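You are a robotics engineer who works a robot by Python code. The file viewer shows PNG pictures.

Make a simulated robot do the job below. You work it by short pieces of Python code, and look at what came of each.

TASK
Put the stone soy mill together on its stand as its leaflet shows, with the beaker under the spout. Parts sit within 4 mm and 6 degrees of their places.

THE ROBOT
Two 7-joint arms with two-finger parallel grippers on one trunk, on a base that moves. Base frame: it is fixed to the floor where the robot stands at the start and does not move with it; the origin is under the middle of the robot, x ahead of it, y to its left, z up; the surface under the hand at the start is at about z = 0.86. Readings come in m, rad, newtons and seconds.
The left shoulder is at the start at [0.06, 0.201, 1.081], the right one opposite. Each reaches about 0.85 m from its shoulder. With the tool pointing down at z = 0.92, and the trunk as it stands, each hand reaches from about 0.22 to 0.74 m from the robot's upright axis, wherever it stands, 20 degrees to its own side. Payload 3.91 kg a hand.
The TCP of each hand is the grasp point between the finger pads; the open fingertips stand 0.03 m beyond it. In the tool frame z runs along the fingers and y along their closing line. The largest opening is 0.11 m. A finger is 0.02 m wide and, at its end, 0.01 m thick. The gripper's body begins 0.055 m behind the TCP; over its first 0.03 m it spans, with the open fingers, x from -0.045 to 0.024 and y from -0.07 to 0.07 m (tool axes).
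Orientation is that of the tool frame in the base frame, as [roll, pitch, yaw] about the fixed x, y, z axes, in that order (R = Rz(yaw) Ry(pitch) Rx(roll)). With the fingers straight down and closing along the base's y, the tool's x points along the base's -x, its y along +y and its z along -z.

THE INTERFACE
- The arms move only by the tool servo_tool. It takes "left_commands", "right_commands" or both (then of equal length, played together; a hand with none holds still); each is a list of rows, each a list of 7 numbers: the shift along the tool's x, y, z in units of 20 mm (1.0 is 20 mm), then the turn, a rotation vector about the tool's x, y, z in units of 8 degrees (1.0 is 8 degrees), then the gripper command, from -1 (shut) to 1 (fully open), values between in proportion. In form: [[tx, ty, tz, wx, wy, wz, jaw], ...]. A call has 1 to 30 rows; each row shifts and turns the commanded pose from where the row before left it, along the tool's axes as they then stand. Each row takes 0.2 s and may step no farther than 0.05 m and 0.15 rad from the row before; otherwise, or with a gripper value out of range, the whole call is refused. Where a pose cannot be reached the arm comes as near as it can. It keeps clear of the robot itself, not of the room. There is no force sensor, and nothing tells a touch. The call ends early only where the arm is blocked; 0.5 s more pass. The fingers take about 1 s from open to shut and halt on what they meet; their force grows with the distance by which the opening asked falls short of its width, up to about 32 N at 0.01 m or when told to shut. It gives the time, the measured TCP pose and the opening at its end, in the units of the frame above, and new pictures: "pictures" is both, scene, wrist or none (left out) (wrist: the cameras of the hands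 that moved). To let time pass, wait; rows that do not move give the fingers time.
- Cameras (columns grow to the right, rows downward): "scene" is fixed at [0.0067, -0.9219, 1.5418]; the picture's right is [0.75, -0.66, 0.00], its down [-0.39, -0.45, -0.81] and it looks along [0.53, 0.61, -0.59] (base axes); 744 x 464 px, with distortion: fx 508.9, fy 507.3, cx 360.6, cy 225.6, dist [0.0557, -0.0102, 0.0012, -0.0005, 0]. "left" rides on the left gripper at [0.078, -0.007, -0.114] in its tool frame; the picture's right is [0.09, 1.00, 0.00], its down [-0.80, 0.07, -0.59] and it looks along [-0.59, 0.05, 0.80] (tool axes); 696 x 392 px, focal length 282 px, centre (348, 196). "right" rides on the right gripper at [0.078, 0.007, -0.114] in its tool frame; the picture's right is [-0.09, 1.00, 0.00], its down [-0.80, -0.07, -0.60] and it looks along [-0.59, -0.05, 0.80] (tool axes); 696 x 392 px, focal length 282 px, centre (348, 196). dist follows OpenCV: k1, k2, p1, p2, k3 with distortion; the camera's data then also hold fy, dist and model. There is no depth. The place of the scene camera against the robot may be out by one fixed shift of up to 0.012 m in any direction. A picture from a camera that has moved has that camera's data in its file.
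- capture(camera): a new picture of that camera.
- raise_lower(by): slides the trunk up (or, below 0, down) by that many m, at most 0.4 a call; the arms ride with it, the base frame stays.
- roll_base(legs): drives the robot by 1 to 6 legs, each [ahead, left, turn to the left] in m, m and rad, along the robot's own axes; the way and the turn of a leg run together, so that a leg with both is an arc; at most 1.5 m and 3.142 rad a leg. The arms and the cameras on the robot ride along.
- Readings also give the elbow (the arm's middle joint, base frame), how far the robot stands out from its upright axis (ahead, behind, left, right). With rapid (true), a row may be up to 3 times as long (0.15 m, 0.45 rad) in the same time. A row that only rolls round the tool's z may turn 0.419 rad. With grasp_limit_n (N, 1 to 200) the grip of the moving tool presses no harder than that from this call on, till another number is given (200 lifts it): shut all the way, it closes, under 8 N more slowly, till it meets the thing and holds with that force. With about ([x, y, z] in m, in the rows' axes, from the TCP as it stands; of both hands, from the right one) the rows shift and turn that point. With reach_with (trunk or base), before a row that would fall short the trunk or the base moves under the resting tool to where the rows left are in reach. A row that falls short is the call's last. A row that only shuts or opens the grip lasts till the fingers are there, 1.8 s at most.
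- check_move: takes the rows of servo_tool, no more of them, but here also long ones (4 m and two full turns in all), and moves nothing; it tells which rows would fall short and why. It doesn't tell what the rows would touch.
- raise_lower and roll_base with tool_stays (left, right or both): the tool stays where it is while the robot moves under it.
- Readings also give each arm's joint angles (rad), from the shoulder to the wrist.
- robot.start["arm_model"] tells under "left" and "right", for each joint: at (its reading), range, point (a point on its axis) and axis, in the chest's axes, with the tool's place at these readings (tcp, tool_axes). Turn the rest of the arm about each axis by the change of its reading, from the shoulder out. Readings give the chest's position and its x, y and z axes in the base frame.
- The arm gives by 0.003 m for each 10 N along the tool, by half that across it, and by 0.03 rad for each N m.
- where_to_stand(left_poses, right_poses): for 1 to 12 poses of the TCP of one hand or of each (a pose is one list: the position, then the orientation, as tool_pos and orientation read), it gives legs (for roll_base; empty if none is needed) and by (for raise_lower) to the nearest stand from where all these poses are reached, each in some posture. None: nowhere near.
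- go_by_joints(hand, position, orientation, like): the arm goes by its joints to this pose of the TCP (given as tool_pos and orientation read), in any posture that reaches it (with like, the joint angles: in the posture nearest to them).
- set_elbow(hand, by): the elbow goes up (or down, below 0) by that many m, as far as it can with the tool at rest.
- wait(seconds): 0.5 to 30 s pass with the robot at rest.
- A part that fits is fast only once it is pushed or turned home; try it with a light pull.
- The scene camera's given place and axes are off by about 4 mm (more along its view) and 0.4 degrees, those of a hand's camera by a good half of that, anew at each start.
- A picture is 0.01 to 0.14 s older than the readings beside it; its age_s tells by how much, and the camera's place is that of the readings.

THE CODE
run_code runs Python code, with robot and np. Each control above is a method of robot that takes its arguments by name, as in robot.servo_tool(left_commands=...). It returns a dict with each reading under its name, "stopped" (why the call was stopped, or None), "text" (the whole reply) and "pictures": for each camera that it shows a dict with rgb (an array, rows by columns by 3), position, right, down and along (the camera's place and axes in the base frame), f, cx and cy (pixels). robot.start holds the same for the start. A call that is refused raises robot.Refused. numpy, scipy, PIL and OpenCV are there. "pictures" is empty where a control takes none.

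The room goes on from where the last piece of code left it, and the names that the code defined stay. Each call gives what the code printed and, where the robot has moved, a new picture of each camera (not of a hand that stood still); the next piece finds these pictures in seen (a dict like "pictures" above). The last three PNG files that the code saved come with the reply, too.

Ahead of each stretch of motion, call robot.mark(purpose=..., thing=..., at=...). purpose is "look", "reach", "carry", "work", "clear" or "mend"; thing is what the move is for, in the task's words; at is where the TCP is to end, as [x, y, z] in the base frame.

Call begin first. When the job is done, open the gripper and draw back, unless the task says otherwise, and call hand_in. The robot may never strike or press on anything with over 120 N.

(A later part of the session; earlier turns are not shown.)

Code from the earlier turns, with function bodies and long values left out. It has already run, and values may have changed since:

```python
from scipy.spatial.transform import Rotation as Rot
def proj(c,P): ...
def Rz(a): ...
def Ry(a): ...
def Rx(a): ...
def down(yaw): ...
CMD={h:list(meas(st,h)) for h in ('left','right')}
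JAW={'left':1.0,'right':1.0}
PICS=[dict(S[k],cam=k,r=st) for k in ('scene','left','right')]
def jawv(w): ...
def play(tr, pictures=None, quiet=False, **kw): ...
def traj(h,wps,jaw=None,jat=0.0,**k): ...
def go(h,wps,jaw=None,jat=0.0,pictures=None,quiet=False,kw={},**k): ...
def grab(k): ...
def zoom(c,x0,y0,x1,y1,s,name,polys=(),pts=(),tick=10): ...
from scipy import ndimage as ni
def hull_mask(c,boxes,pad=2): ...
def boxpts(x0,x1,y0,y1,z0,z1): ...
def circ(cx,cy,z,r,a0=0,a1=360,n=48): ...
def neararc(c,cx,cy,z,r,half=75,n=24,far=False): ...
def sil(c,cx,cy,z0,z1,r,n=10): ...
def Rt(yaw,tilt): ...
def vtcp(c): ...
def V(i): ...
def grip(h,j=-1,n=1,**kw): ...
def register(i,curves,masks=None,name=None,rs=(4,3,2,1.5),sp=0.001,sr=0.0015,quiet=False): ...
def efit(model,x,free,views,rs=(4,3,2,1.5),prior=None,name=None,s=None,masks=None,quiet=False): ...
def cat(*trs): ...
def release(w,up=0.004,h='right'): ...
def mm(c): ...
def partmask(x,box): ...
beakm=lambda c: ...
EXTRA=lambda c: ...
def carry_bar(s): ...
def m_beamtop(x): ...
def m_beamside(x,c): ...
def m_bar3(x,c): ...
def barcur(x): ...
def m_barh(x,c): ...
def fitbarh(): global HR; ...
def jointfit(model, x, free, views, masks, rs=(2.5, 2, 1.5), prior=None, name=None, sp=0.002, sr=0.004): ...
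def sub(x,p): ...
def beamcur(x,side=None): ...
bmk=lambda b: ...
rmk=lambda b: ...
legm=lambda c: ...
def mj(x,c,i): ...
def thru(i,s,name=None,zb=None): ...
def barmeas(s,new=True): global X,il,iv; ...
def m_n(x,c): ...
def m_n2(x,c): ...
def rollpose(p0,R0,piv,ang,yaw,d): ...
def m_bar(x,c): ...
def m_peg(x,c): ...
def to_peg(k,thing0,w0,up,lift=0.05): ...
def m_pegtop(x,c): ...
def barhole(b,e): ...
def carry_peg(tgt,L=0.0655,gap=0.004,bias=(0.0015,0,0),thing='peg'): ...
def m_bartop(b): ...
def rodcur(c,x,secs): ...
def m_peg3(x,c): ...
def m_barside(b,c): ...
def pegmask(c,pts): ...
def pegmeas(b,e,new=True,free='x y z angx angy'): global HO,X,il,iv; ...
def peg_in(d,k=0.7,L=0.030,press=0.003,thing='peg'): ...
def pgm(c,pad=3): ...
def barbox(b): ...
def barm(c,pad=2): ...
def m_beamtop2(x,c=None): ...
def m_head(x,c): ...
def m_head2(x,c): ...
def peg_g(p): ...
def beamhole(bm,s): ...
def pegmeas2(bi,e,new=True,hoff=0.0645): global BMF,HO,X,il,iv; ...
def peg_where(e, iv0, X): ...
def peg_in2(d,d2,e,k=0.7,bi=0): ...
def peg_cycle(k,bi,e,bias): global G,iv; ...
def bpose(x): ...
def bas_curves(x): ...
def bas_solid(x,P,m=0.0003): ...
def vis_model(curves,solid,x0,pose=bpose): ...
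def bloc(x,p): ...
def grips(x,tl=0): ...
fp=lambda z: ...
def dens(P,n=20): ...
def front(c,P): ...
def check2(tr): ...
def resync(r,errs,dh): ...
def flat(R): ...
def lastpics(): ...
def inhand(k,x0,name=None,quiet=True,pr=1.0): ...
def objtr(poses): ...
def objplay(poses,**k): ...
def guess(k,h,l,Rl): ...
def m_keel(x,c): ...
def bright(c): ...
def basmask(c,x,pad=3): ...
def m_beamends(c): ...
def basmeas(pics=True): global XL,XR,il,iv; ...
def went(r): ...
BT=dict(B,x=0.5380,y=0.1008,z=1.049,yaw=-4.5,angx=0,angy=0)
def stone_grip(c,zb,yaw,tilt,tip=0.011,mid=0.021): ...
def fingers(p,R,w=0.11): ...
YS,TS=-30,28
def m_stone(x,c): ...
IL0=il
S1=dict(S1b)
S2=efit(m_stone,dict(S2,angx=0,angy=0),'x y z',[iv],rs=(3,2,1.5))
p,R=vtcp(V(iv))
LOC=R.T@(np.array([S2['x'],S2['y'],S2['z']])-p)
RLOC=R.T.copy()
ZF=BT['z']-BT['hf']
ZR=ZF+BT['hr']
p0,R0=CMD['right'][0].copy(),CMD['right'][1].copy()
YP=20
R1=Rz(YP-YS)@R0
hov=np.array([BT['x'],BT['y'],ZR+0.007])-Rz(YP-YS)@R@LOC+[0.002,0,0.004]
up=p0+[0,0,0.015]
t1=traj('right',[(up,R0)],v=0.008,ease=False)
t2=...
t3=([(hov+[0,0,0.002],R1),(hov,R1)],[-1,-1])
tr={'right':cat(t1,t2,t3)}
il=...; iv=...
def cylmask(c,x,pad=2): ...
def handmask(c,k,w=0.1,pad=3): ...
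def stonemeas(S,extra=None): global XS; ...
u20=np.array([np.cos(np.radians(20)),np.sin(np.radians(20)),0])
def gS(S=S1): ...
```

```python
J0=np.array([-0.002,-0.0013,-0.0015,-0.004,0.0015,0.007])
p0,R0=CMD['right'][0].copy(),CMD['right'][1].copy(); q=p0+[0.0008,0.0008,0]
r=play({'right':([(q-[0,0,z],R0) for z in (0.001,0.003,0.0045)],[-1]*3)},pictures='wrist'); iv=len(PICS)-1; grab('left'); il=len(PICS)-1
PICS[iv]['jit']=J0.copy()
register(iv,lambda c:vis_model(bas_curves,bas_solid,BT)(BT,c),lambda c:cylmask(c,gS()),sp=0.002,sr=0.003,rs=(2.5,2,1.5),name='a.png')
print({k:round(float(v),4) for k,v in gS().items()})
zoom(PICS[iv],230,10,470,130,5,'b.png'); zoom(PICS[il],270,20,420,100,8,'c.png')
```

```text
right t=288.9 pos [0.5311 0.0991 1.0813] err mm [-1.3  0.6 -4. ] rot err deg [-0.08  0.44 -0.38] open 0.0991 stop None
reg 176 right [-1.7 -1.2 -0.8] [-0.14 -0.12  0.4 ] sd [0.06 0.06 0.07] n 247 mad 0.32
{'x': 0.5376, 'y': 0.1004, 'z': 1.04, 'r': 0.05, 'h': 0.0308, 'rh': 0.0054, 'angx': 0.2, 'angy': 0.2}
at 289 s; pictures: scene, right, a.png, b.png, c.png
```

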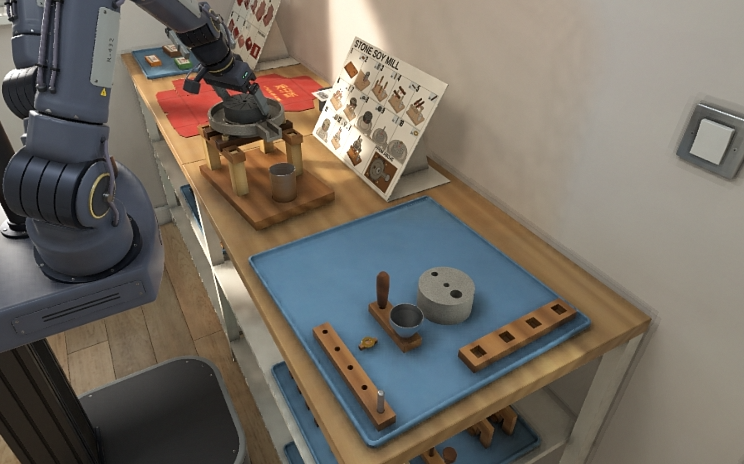

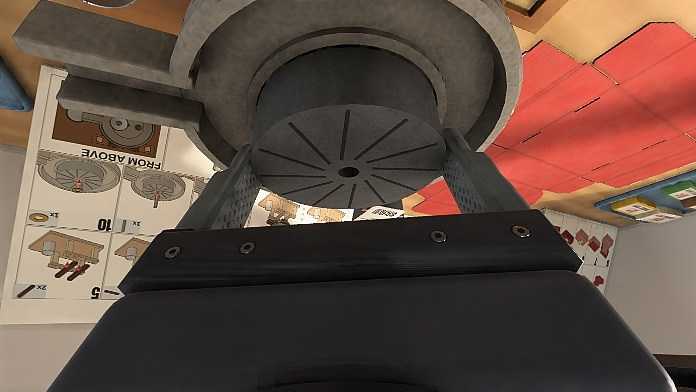

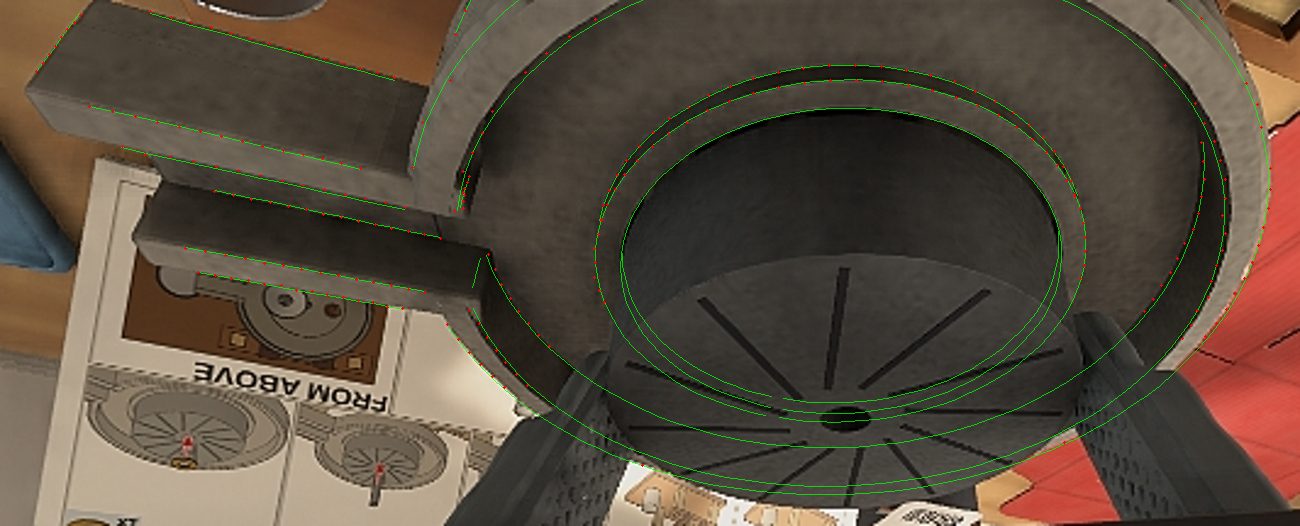

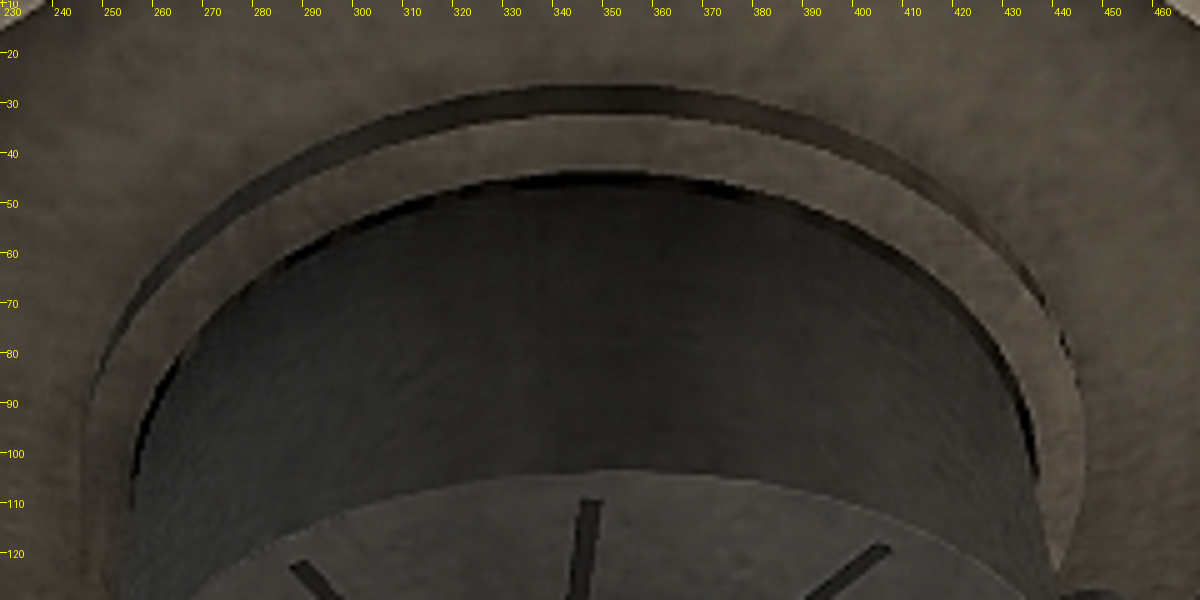

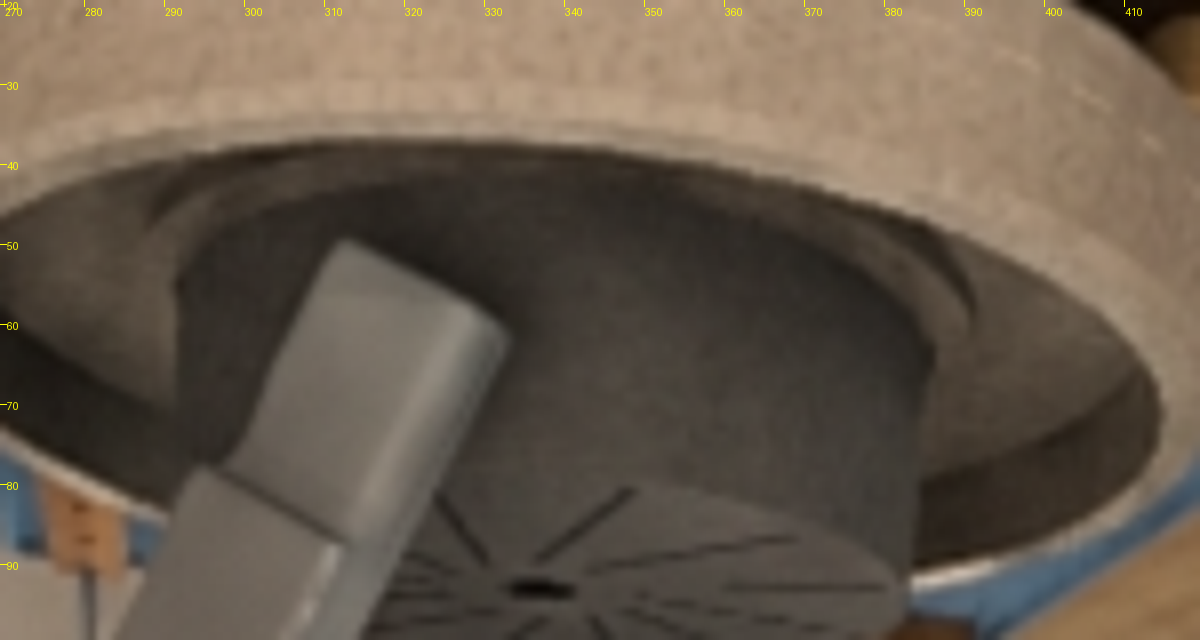

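```python
p0,R0=CMD['right'][0].copy(),CMD['right'][1].copy(); q=p0+[0.0002,0.0002,0]; z0=r['right_tool_pos'][2]
def regS():
    global iv
    iv=len(PICS)-1; PICS[iv]['jit']=J0.copy()
    register(iv,lambda c:vis_model(bas_curves,bas_solid,BT)(BT,c),lambda c:cylmask(c,gS()),sp=0.002,sr=0.003,rs=(2.5,2,1.5),name='a.png')
    print({k:round(float(v),4) for k,v in gS().items()},'floor',ZF)
r=play({'right':([(q-[0,0,z],R0) for z in (0.0015,0.0035,0.0055)],[-1]*3)},pictures='wrist'); print('down',z0-r['right_tool_pos'][2]); regS()
if gS()['z']<ZF+0.002:
    robot.mark(purpose='work',thing='lower stone',at=(q-[0,0,0.006]).tolist())
    r=play({'right':([(q-[0,0,z],R0) for z in (0.007,0.009)],[-1]*2)},pictures='wrist'); print('down',z0-r['right_tool_pos'][2]); regS()
grab('left'); il=len(PICS)-1; zoom(PICS[il],270,20,420,100,8,'c.png')
```

```text
right t=289.6 pos [0.5312 0.0989 1.0766] err mm [-1.4  0.2 -3.2] rot err deg [-0.22  0.21 -0.38] open 0.0991 stop None
down 0.0046999999999999265
reg 178 right [-1.9 -1.3 -1.3] [-0.04  0.09  0.12] sd [0.05 0.07 0.06] n 248 mad 0.43
{'x': 0.5381, 'y': 0.1001, 'z': 1.0354, 'r': 0.05, 'h': 0.0308, 'rh': 0.0054, 'angx': 0.2, 'angy': 0.2} floor 1.0343
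right t=290.2 pos [0.5313 0.0991 1.0764] err mm [-1.3  0.4  0.1] rot err deg [-0.45  0.24 -0.14] open 0.0991 stop None
down 0.004899999999999904
reg 179 right [-2.  -1.3 -1.1] [0.05 0.04 0.  ] sd [0.04 0.06 0.08] n 256 mad 0.46
{'x': 0.538, 'y': 0.1002, 'z': 1.0354, 'r': 0.05, 'h': 0.0308, 'rh': 0.0054, 'angx': 0.2, 'angy': 0.2} floor 1.0343
at 290 s; pictures: scene, right, a.png, c.png
```

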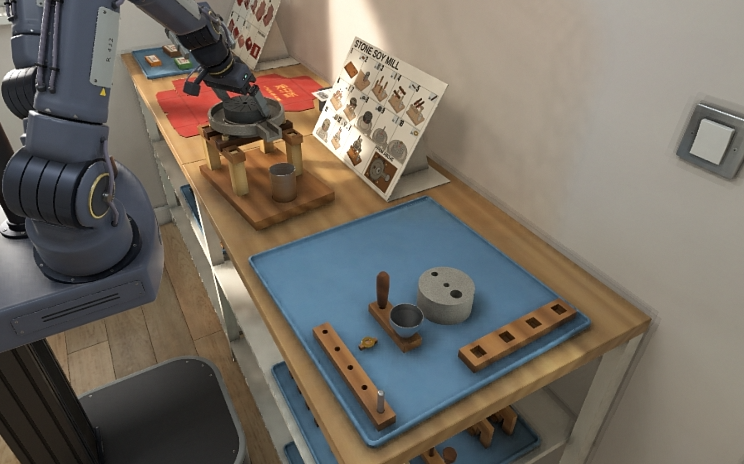

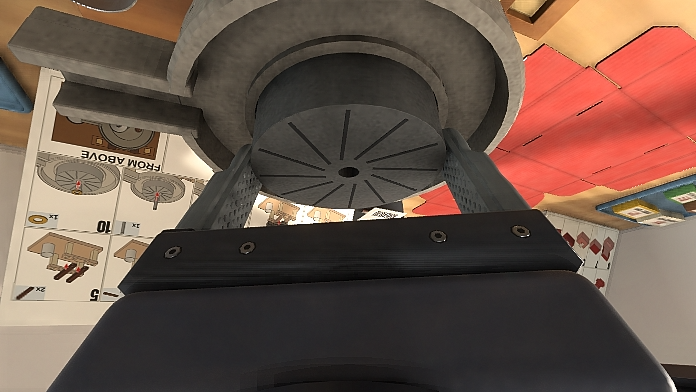

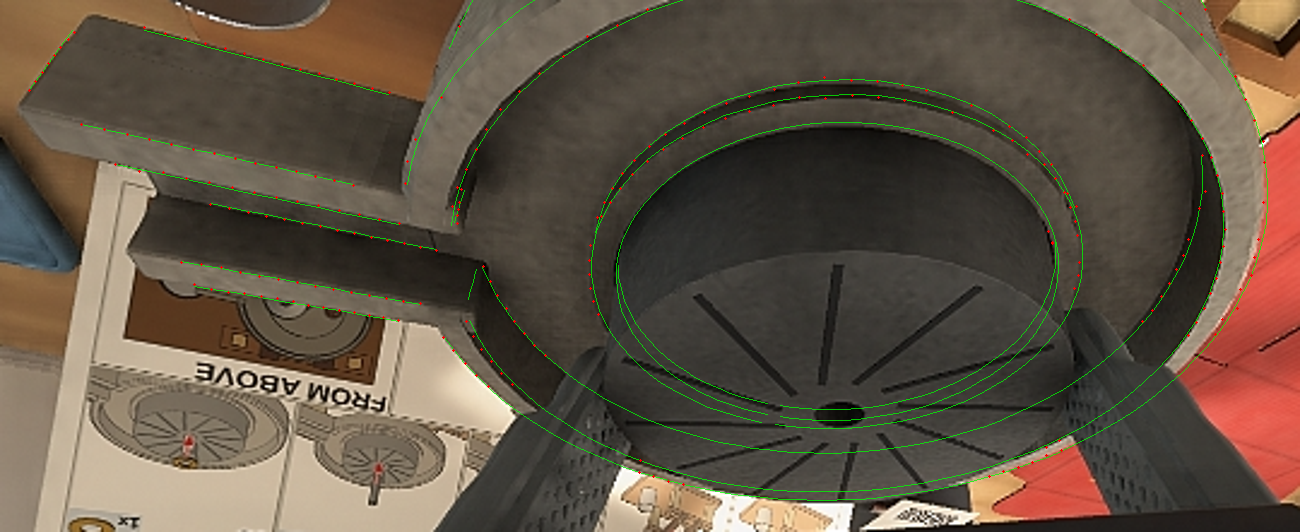

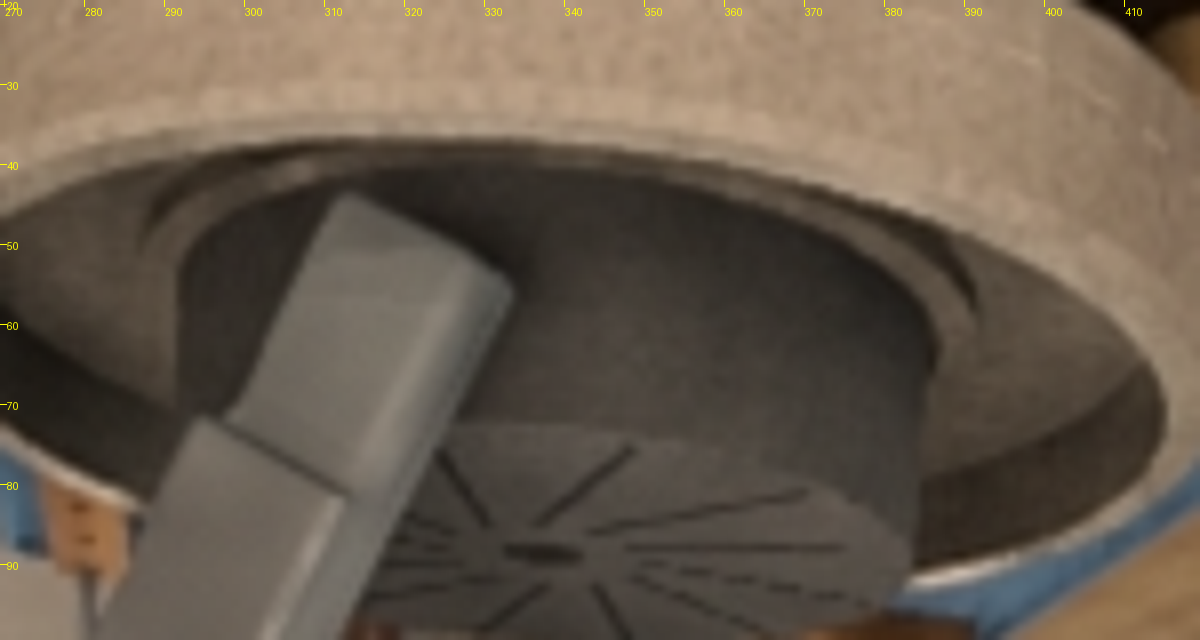

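```python
PIN=dict(x=0.3124,y=-0.6139,z=0.923)
RPN=down(-12)
hov=np.array([PIN['x'],PIN['y'],PIN['z']+0.018+0.032])+[0.002,-0.001,0.003]
p0,R0=CMD['right'][0].copy(),CMD['right'][1].copy(); up=np.array([0,0,0.003])
t=traj('right',[(p0+[0,0,0.05],R0),(np.array([0.44,-0.18,1.13]),Rt(5,10)),(hov+[0.005,0.02,0.07],RPN),(hov,RPN)],start=(p0+up,R0),blend=[0.02,0.1,0.05])
t=(t[0],[1 if i<0.3*len(t[0]) else jawv(0.03) for i in range(len(t[0]))])
if check2({'right':t}):
    robot.mark(purpose='clear',thing='lower stone',at=(p0+[0,0,0.05]).tolist())
    r=release(0.11,0.003); print(r['right_opening']); assert r['right_opening']>0.107
    robot.mark(purpose='reach',thing='steel pin',at=hov.tolist())
    r=play({'right':t},pictures='wrist'); iv=len(PICS)-1; grab('left'); il=len(PICS)-1; grab('scene'); isc=len(PICS)-1
    zoom(PICS[iv],300,60,400,170,8,'a.png'); zoom(PICS[il],240,0,440,120,6,'b.png')
```

```text
23 every row is in reach
0.1102
right t=296.9 pos [ 0.3098 -0.6134  0.9739] err mm [-4.6  1.5 -2.1] rot err deg [ 0.03  0.29 -0.18] open 0.0299 stop None
at 297 s; pictures: scene, right, a.png, b.png
```

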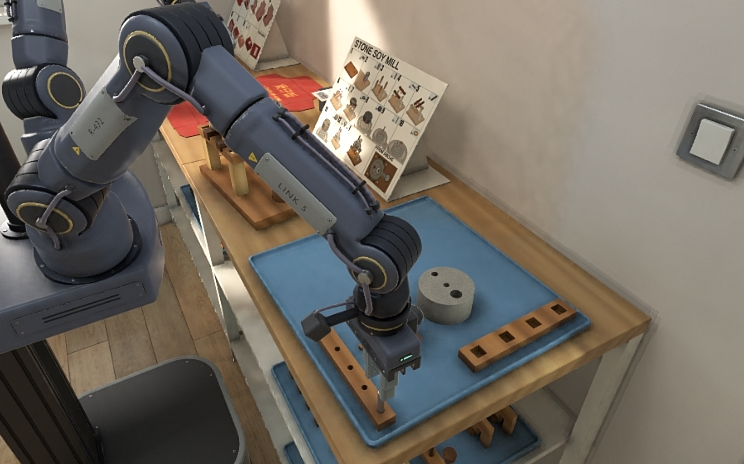

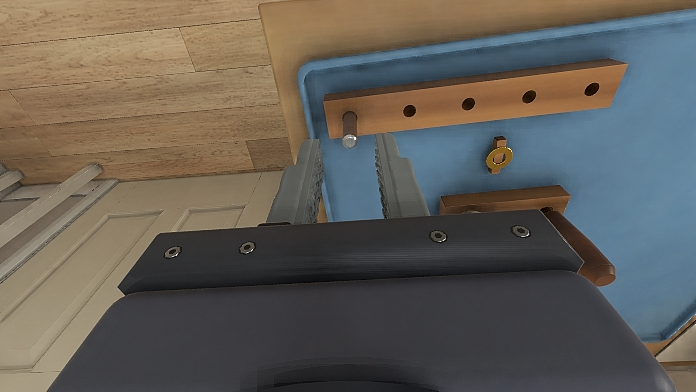

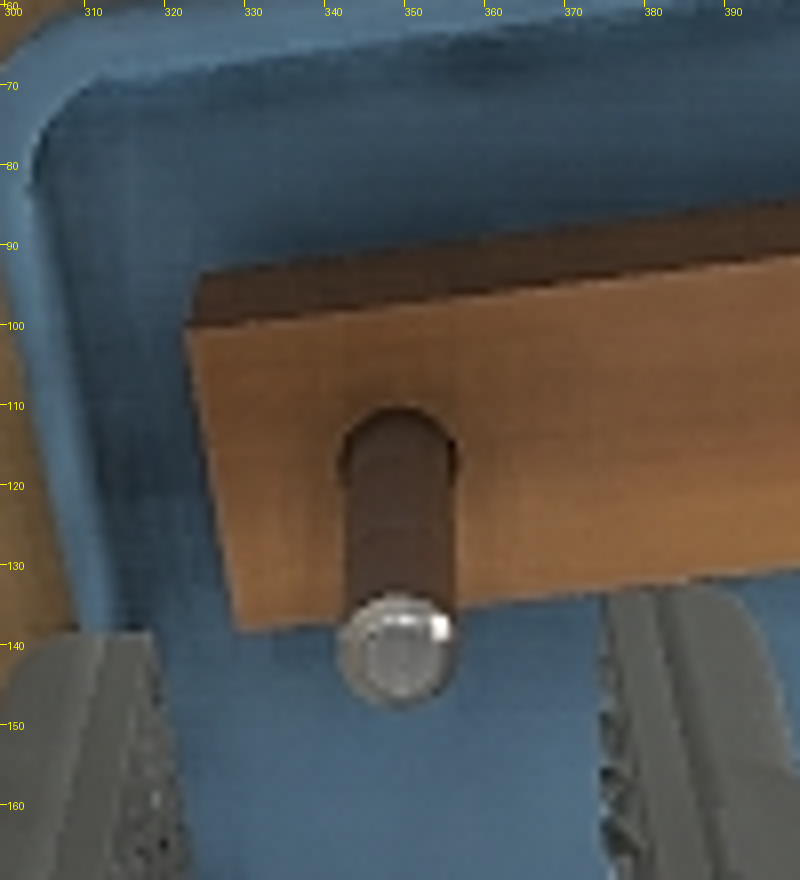

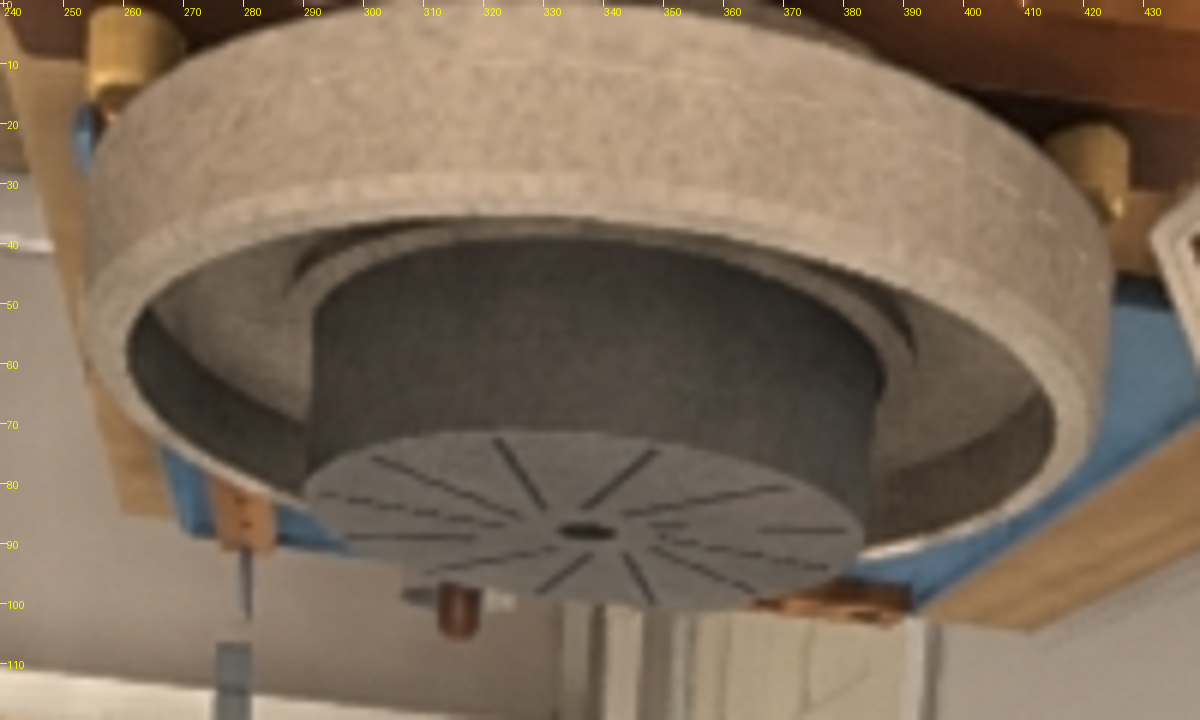

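```python
PICS[il]['jit']=PICS[IL0]['jit'].copy(); SL=dict(S1,x=0.538,y=0.1005,z=1.0345,h=0.0315,angx=0,angy=0)
register(il,lambda c:vis_model(bas_curves,bas_solid,BT)(BT,c),lambda c:cylmask(c,SL),sp=0.002,sr=0.003,rs=(2,1.5))
def m_stonetop(x,c): return m_stone(x,c)[1:]
SLf=efit(m_stonetop,SL,'x y z angx angy',[il],rs=(3,2,1.5),name='b.png',prior={'y':0.0005}); IL1=il
def m_pin0(x,c):
    return [circ(x['x'],x['y'],x['z']-0.0004,x['r']-0.0002,-80,80,20)]+sil(c,x['x'],x['y'],0.882,x['z']-0.004,x['r'],14)+[neararc(c,x['x'],x['y'],x['zr'],x['r']+0.0008,80,20)]
PN=efit(m_pin0,dict(PIN,r=0.0049,zr=0.880),'x y z r',[iv],rs=(4,3,2,1.5),name='a.png')
for k in (121,127,134): print(k,PICS[k]['cam'],vtcp(V(k))[0].round(3))
```

```text
reg 182 left [-0.2 -1.6 -2.8] [-0.35 -0.09 -0.  ] sd [0.53 0.21 0.26] n 213 mad 0.32
x=0.5375(0.13) y=0.0996(0.43) z=1.0343(0.14) angx=-0.3622(0.10) angy=-0.0580(0.11) | n [108] mad [0.19]
x=0.3139(0.10) y=-0.6144(0.05) z=0.9190(0.41) r=0.0050(0.05) | n [68] mad [0.12]
121 right [ 0.336 -0.485  0.962]
127 right [ 0.327 -0.526  0.961]
134 right [ 0.32  -0.568  0.959]
at 297 s; pictures: b.png, a.png
```

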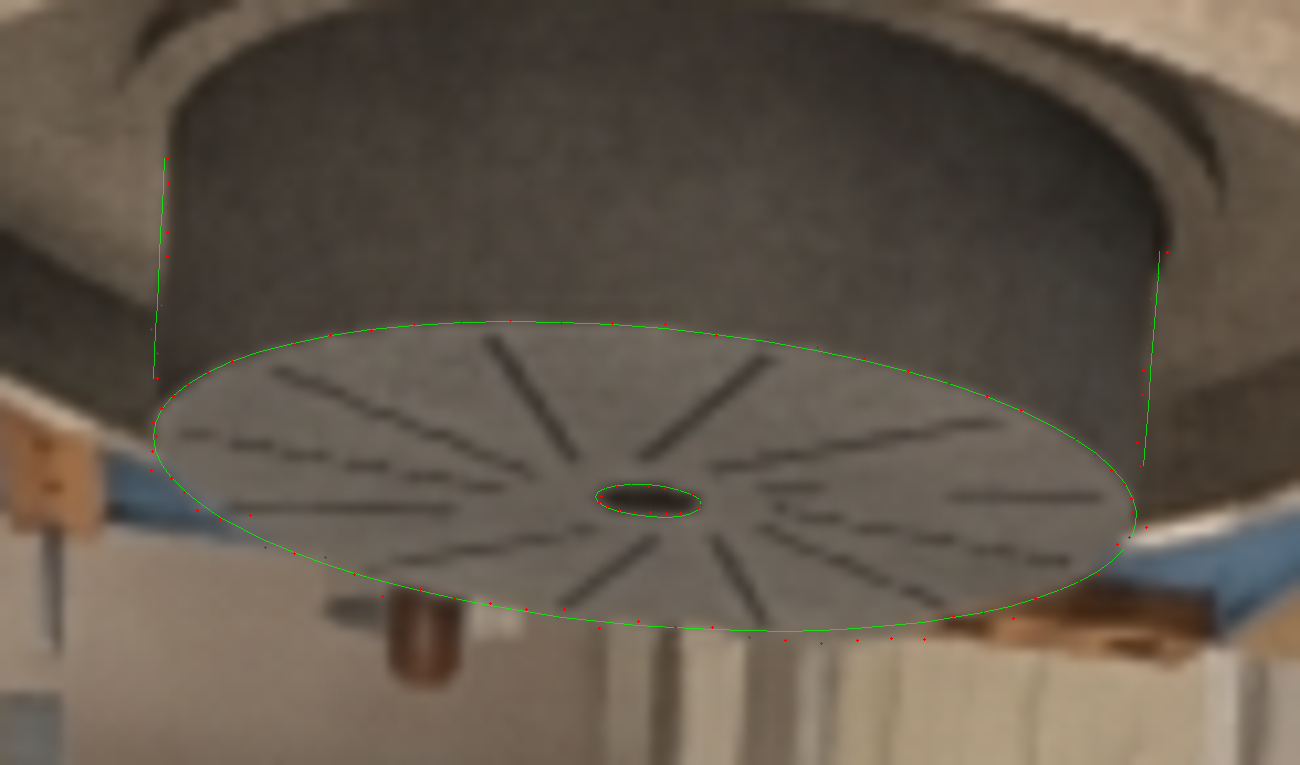

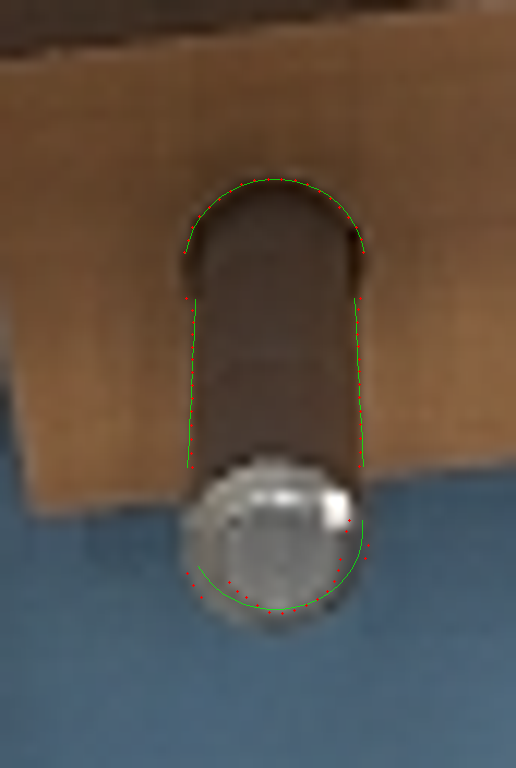

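```python
SL=dict(SL,x=0.5378,y=0.1002,z=1.0343,h=0.0316); ZL=SL['z']+SL['h']
g=np.array([PN['x'],PN['y'],0.9225+0.018]); q,Rq=vtcp(V(iv)); p0,R0=CMD['right'][0].copy(),CMD['right'][1].copy(); dv=g-q; print(dv*1e3)
robot.mark(purpose='reach',thing='steel pin',at=g.tolist())
r=go('right',[(p0+[dv[0],dv[1],-0.015],R0),(p0+dv,R0)],v=0.014,blend=0.008,pictures='wrist'); iv=len(PICS)-1
P2=efit(m_pin0,dict(PN,z=0.9225),'x y',[iv],rs=(3,2,1.5),name='a.png'); q,Rq=vtcp(V(iv)); e=np.array([P2['x'],P2['y'],0.9405])-q; print(e*1e3)
if np.abs(e).max()<0.0025:
    r=grip('right',pictures='wrist'); iv=len(PICS)-1; zoom(PICS[iv],300,90,400,200,8,'b.png')
```

```text
[  5.171   -0.5289 -34.1284]
right t=298.3 pos [ 0.3153 -0.6152  0.9392] err mm [-4.3  0.2 -2.7] rot err deg [ 0.03  0.29 -0.18] open 0.0299 stop None
x=0.3138(0.09) y=-0.6148(0.05) | n [68] mad [0.2]
[-1.0537  0.6984  1.4904]
right t=299.1 pos [ 0.3151 -0.6154  0.9395] err mm [-4.5  0.  -2.4] rot err deg [ 0.12  0.39 -0.18] open 0.0084 stop None
at 299 s; pictures: scene, right, a.png, b.png
```

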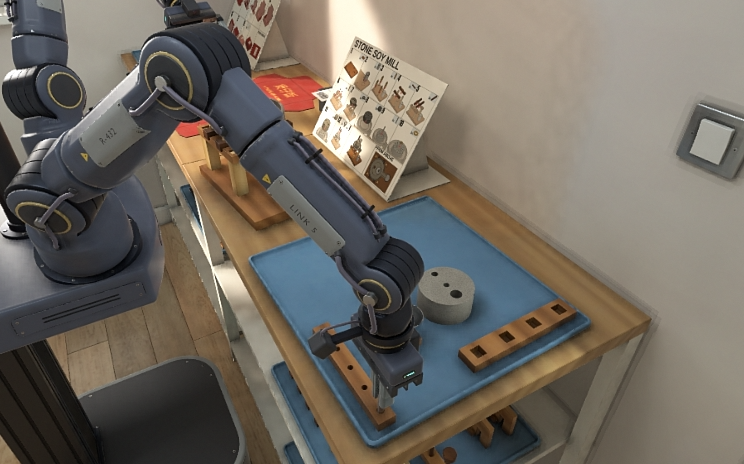

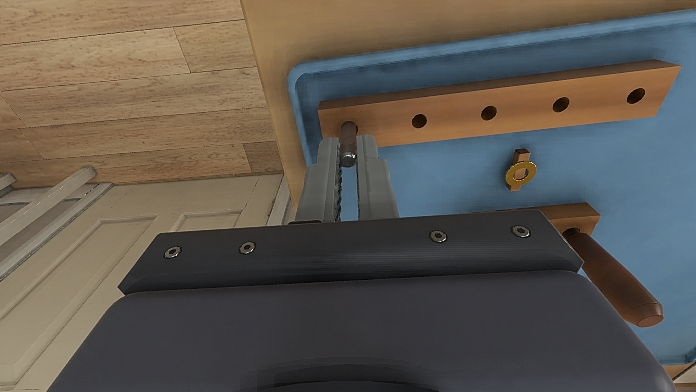

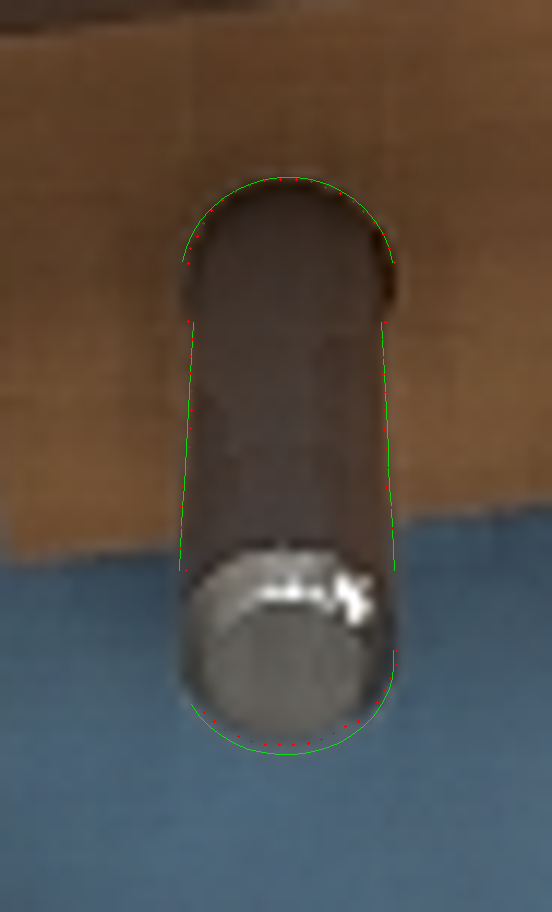

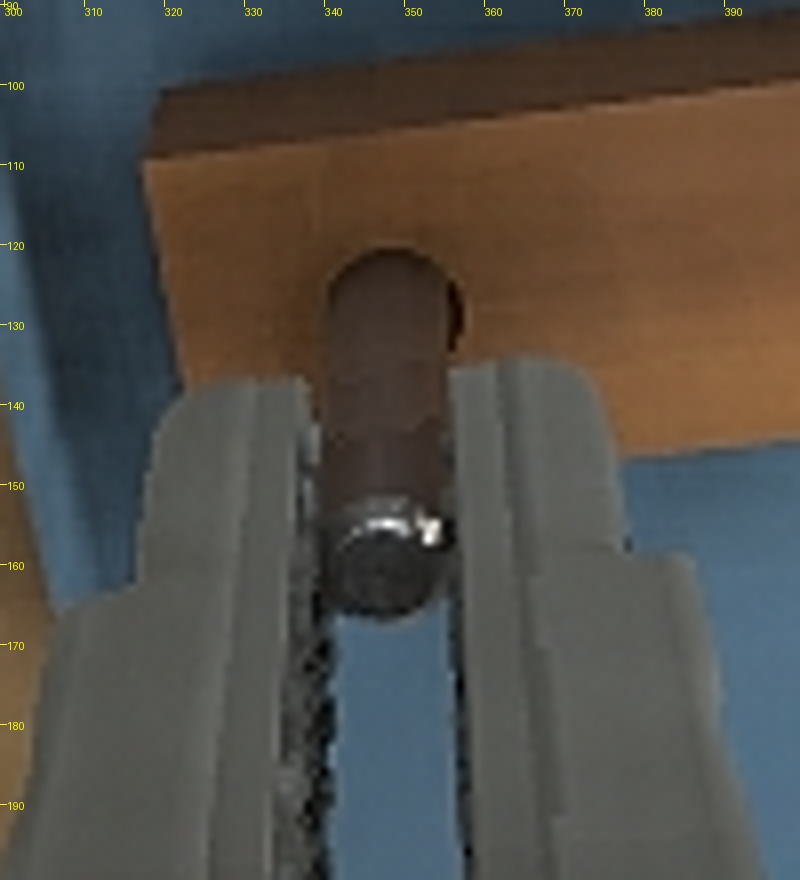

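```python
def carry_rod(tgt,L,R1,gap=0.005,bias=(0.0028,0,0.0035),thing='steel pin',via=(0.42,-0.22),lift=0.022,rise=0.13):
    p0,R0=CMD['right'][0].copy(),CMD['right'][1].copy(); hov=np.array(tgt)+[0,0,L+gap]+bias; top=hov[2]+0.025
    up=p0+[0,0,lift]; Rm=Rot.from_rotvec(0.7*Rot.from_matrix(R1@R0.T).as_rotvec()).as_matrix()@R0
    t1=traj('right',[(up,R0)],v=0.011,ease=False)
    t2=traj('right',[(p0+[0,0.01,rise],R0),(np.r_[via,top],Rm),(np.r_[hov[:2],top],R1),(hov+[0,0,0.006],R1)],start=(up,R0),blend=[0.06,0.1,0.02])
    t3=([(hov+[0,0,0.002],R1),(hov,R1)],[JAW['right']]*2); tr={'right':cat(t1,t2,t3)}
    assert check2(tr)
    robot.mark(purpose='carry',thing=thing,at=hov.tolist())
    return play(tr,pictures='wrist')
r=carry_rod([SL['x'],SL['y'],ZL],0.075,Rx(-0.0)@Ry(-0.3)@down(-2)); iv=len(PICS)-1; grab('left'); il=len(PICS)-1
zoom(PICS[iv],300,90,400,200,8,'a.png'); zoom(PICS[il],290,70,390,170,8,'b.png')
```

```text
29 every row is in reach
right t=305.9 pos [0.5393 0.101  1.1456] err mm [-1.3  0.8 -3.8] rot err deg [ 0.09  0.18 -0.33] open 0.0084 stop None
at 306 s; pictures: scene, right, a.png, b.png
```

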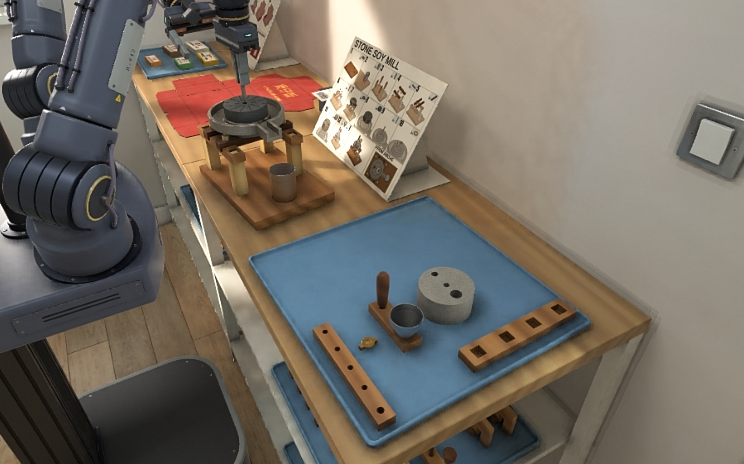

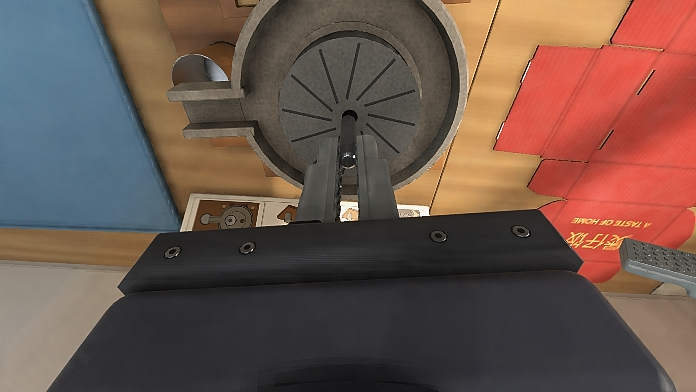

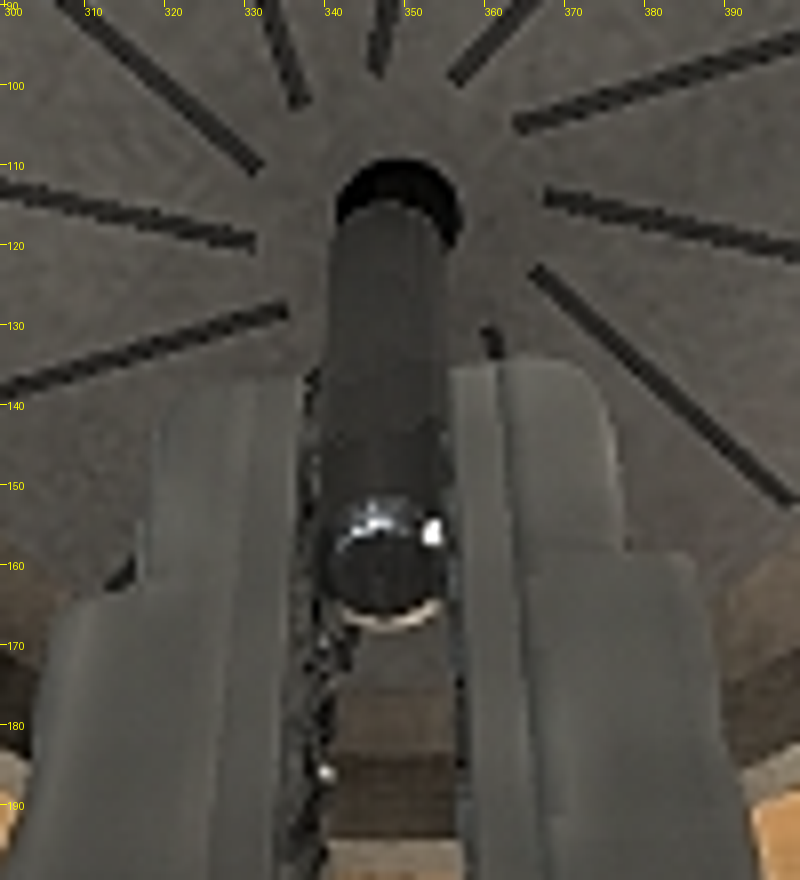

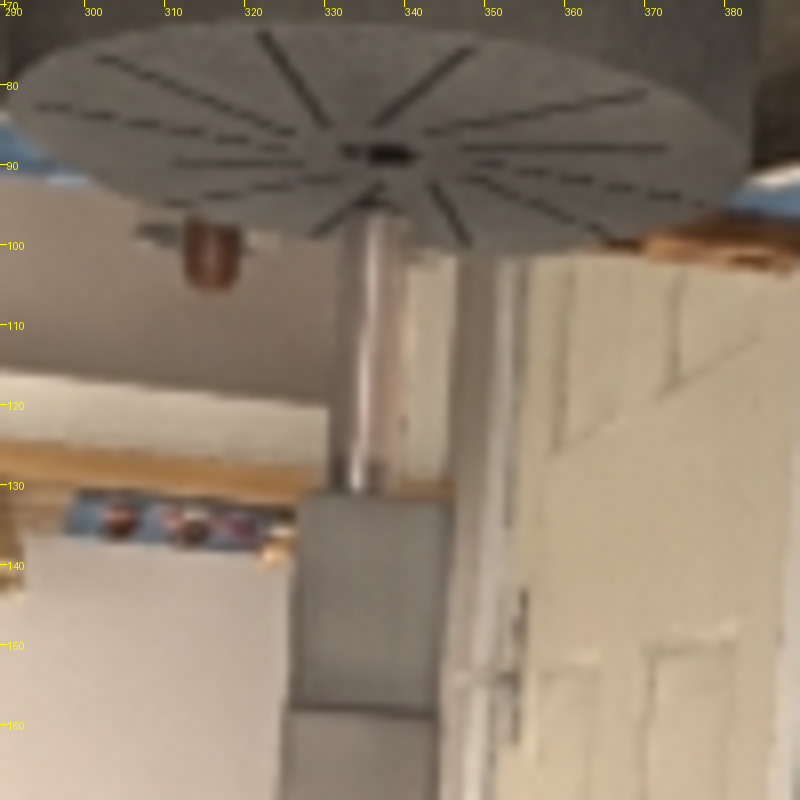

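```python
SL['rh']=0.0057
def m_base(c,top=True):
    return vis_model(bas_curves,bas_solid,BT)(BT,c)
def reg_on_stone(k,extra,j0,S=None,name=None,rs=(4,3,2,1.5),quiet=False):
    # register on the basin's rim (stone masked) and on the stone's top
    PICS[k]['jit']=np.array(j0,float).copy()
    def cur(c):
        o=[]
        m=cylmask(c,SL,2)
        for P in vm_(BT,c):
            uv=np.round(proj(c,P)).astype(int); H_,W_=m.shape; ok=~(m[np.clip(uv[:,1],0,H_-1),np.clip(uv[:,0],0,W_-1)]>0)
            lab,n=ni.label(ok); o+=[P[s[0]] for s in ni.find_objects(lab) if s[0].stop-s[0].start>=3]
        return o+[circ(SL['x'],SL['y'],ZL,0.0497,n=140),circ(SL['x'],SL['y'],ZL,SL['rh'],n=30)]
    vm_=vis_model(bas_curves,bas_solid,BT)
    return register(k,cur,extra,sp=0.002,sr=0.003,rs=rs,name=name,quiet=quiet)
def m_pin3(x,c):
    if c['cam']=='right': return rodcur(c,x,dict(sil=[(0.002,0.03,0.005,14)],near=[(0.0008,0.0046,65)],far=[(x['L']-0.0008,0.0046,60)]))
    return rodcur(c,x,dict(sil=[(0.007,0.036,0.005,16)],near=[(0.0005,0.0046,40)]))
def X0pin():
    p,R=vtcp(V(iv)); q=p+R@[0.001,0,0.072]; return dict(x=q[0],y=q[1],z=q[2],angx=0,angy=0,L=0.055)
def rodmask(c,q,r_,L,pad=2): return hull_mask(c,[np.r_[circ(q['x'],q['y'],q['z'],r_,n=12),circ(q['x'],q['y'],q['z']+L,r_,n=12)]],pad)
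reg_on_stone(iv,lambda c:rodmask(c,X0pin(),0.005,0.055,1),[-0.0015,-0.001,-0.0005,0,0,0],name='a.png')
reg_on_stone(il,lambda c:rodmask(c,X0pin(),0.005,0.055,2)|handmask(c,iv,0.01),PICS[IL1]['jit'],rs=(2,1.5))
X=efit(m_pin3,X0pin(),'x y z angx angy L',[iv,il],rs=(3,2,1.5),name='b.png',prior={'angx':0.7,'angy':1.5})
d=np.array([SL['x']-X['x'],SL['y']-X['y'],ZL-X['z']]); print(d*1e3, (np.array([X['x'],X['y'],X['z']])-vtcp(V(iv))[0])*1e3)
```

```text
reg 186 right [-0.2 -1.9 -0.3] [0.22 0.01 0.28] sd [0.12 0.11 0.09] n 448 mad 0.38
reg 187 left [-0.6 -0.9 -2.4] [-0.08 -0.03 -0.01] sd [0.53 0.19 0.21] n 369 mad 0.26
x=0.5374(0.10) y=0.0992(0.10) z=1.0740(0.10) angx=0.0941(0.49) angy=0.7895(0.37) L=0.0530(0.50) | n [33, 45] mad [0.13, 0.23]
[ 0.4434  0.9956 -8.1013] [ -1.7096   0.6561 -70.6608]
at 306 s; pictures: a.png, b.png
```

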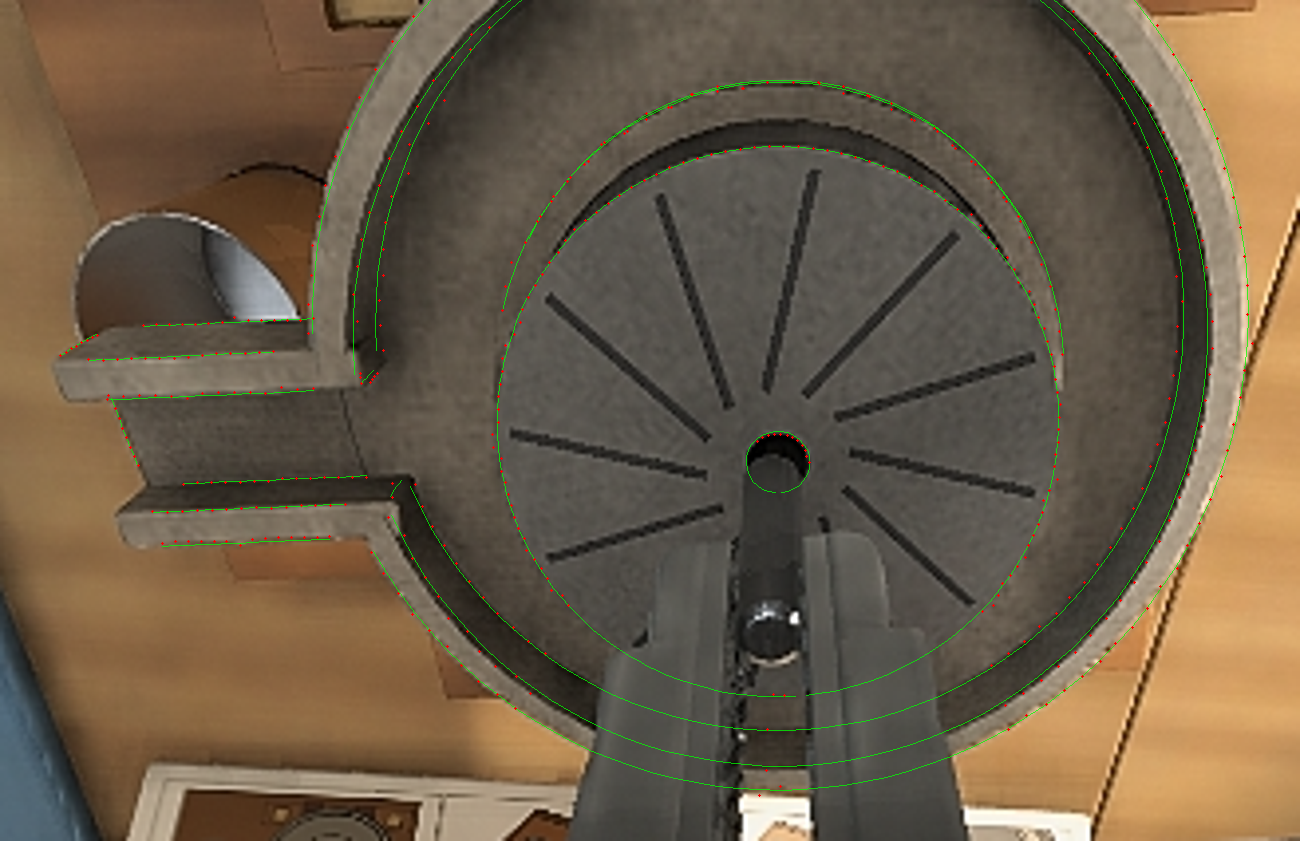

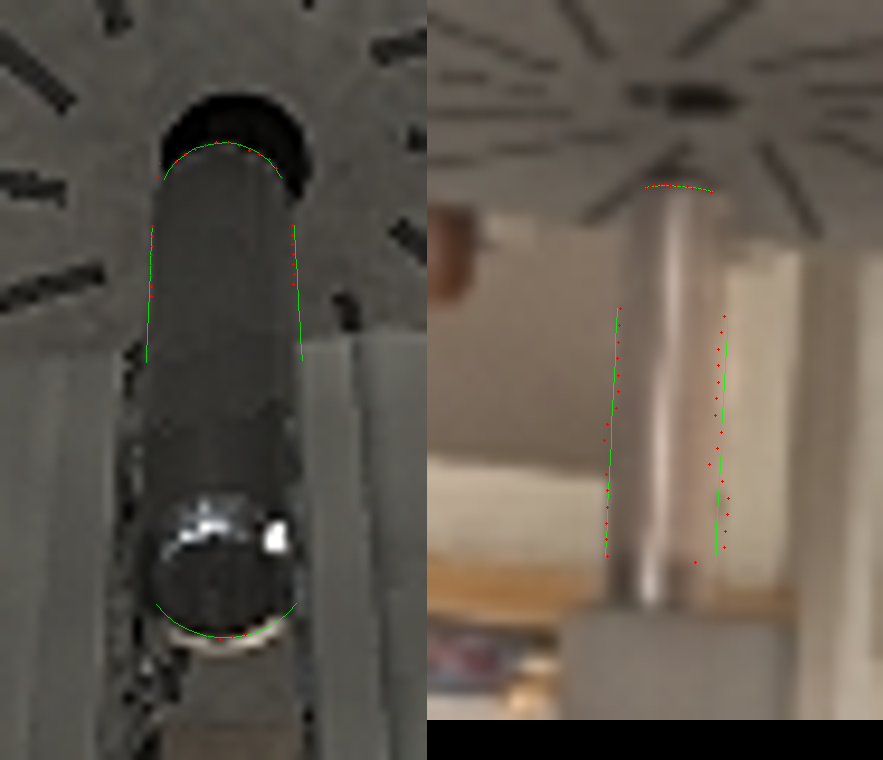

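```python
p,R=vtcp(V(iv)); LP=R.T@(np.array([X['x'],X['y'],X['z']])-p); JR=PICS[iv]['jit'].copy()
def pin_now():
    global iv
    iv=max(k for k in range(len(PICS)) if PICS[k]['cam']=='right')
    def q(): p,R=vtcp(V(iv)); t=p+R@LP; return dict(x=t[0],y=t[1],z=t[2])
    reg_on_stone(iv,lambda c:rodmask(c,dict(q(),z=max(q()['z'],ZL)),0.0052,0.055,2),JR,rs=(3,2,1.5),quiet=True); t=q()
    d=np.array([SL['x']-t['x'],SL['y']-t['y'],ZL-t['z']]); print('tip to mouth',(d*1e3).round(2)); return d
p0,R0=CMD['right'][0].copy(),CMD['right'][1].copy(); q=p0+[0.0003,0.0007,0]
r=play({'right':([(q-[0,0,z],R0) for z in (0.001,0.004,0.006)],[-1]*3)},pictures='wrist'); d=pin_now(); grab('left'); il=len(PICS)-1
zoom(PICS[iv],320,100,380,150,14,'a.png'); zoom(PICS[il],310,75,365,125,14,'b.png')
```

```text
right t=306.7 pos [0.5406 0.1016 1.14  ] err mm [-0.3  0.7 -3.4] rot err deg [-0.04  0.19 -0.33] open 0.0084 stop None
tip to mouth [ 0.08  0.15 -3.47]
at 307 s; pictures: scene, right, a.png, b.png
```

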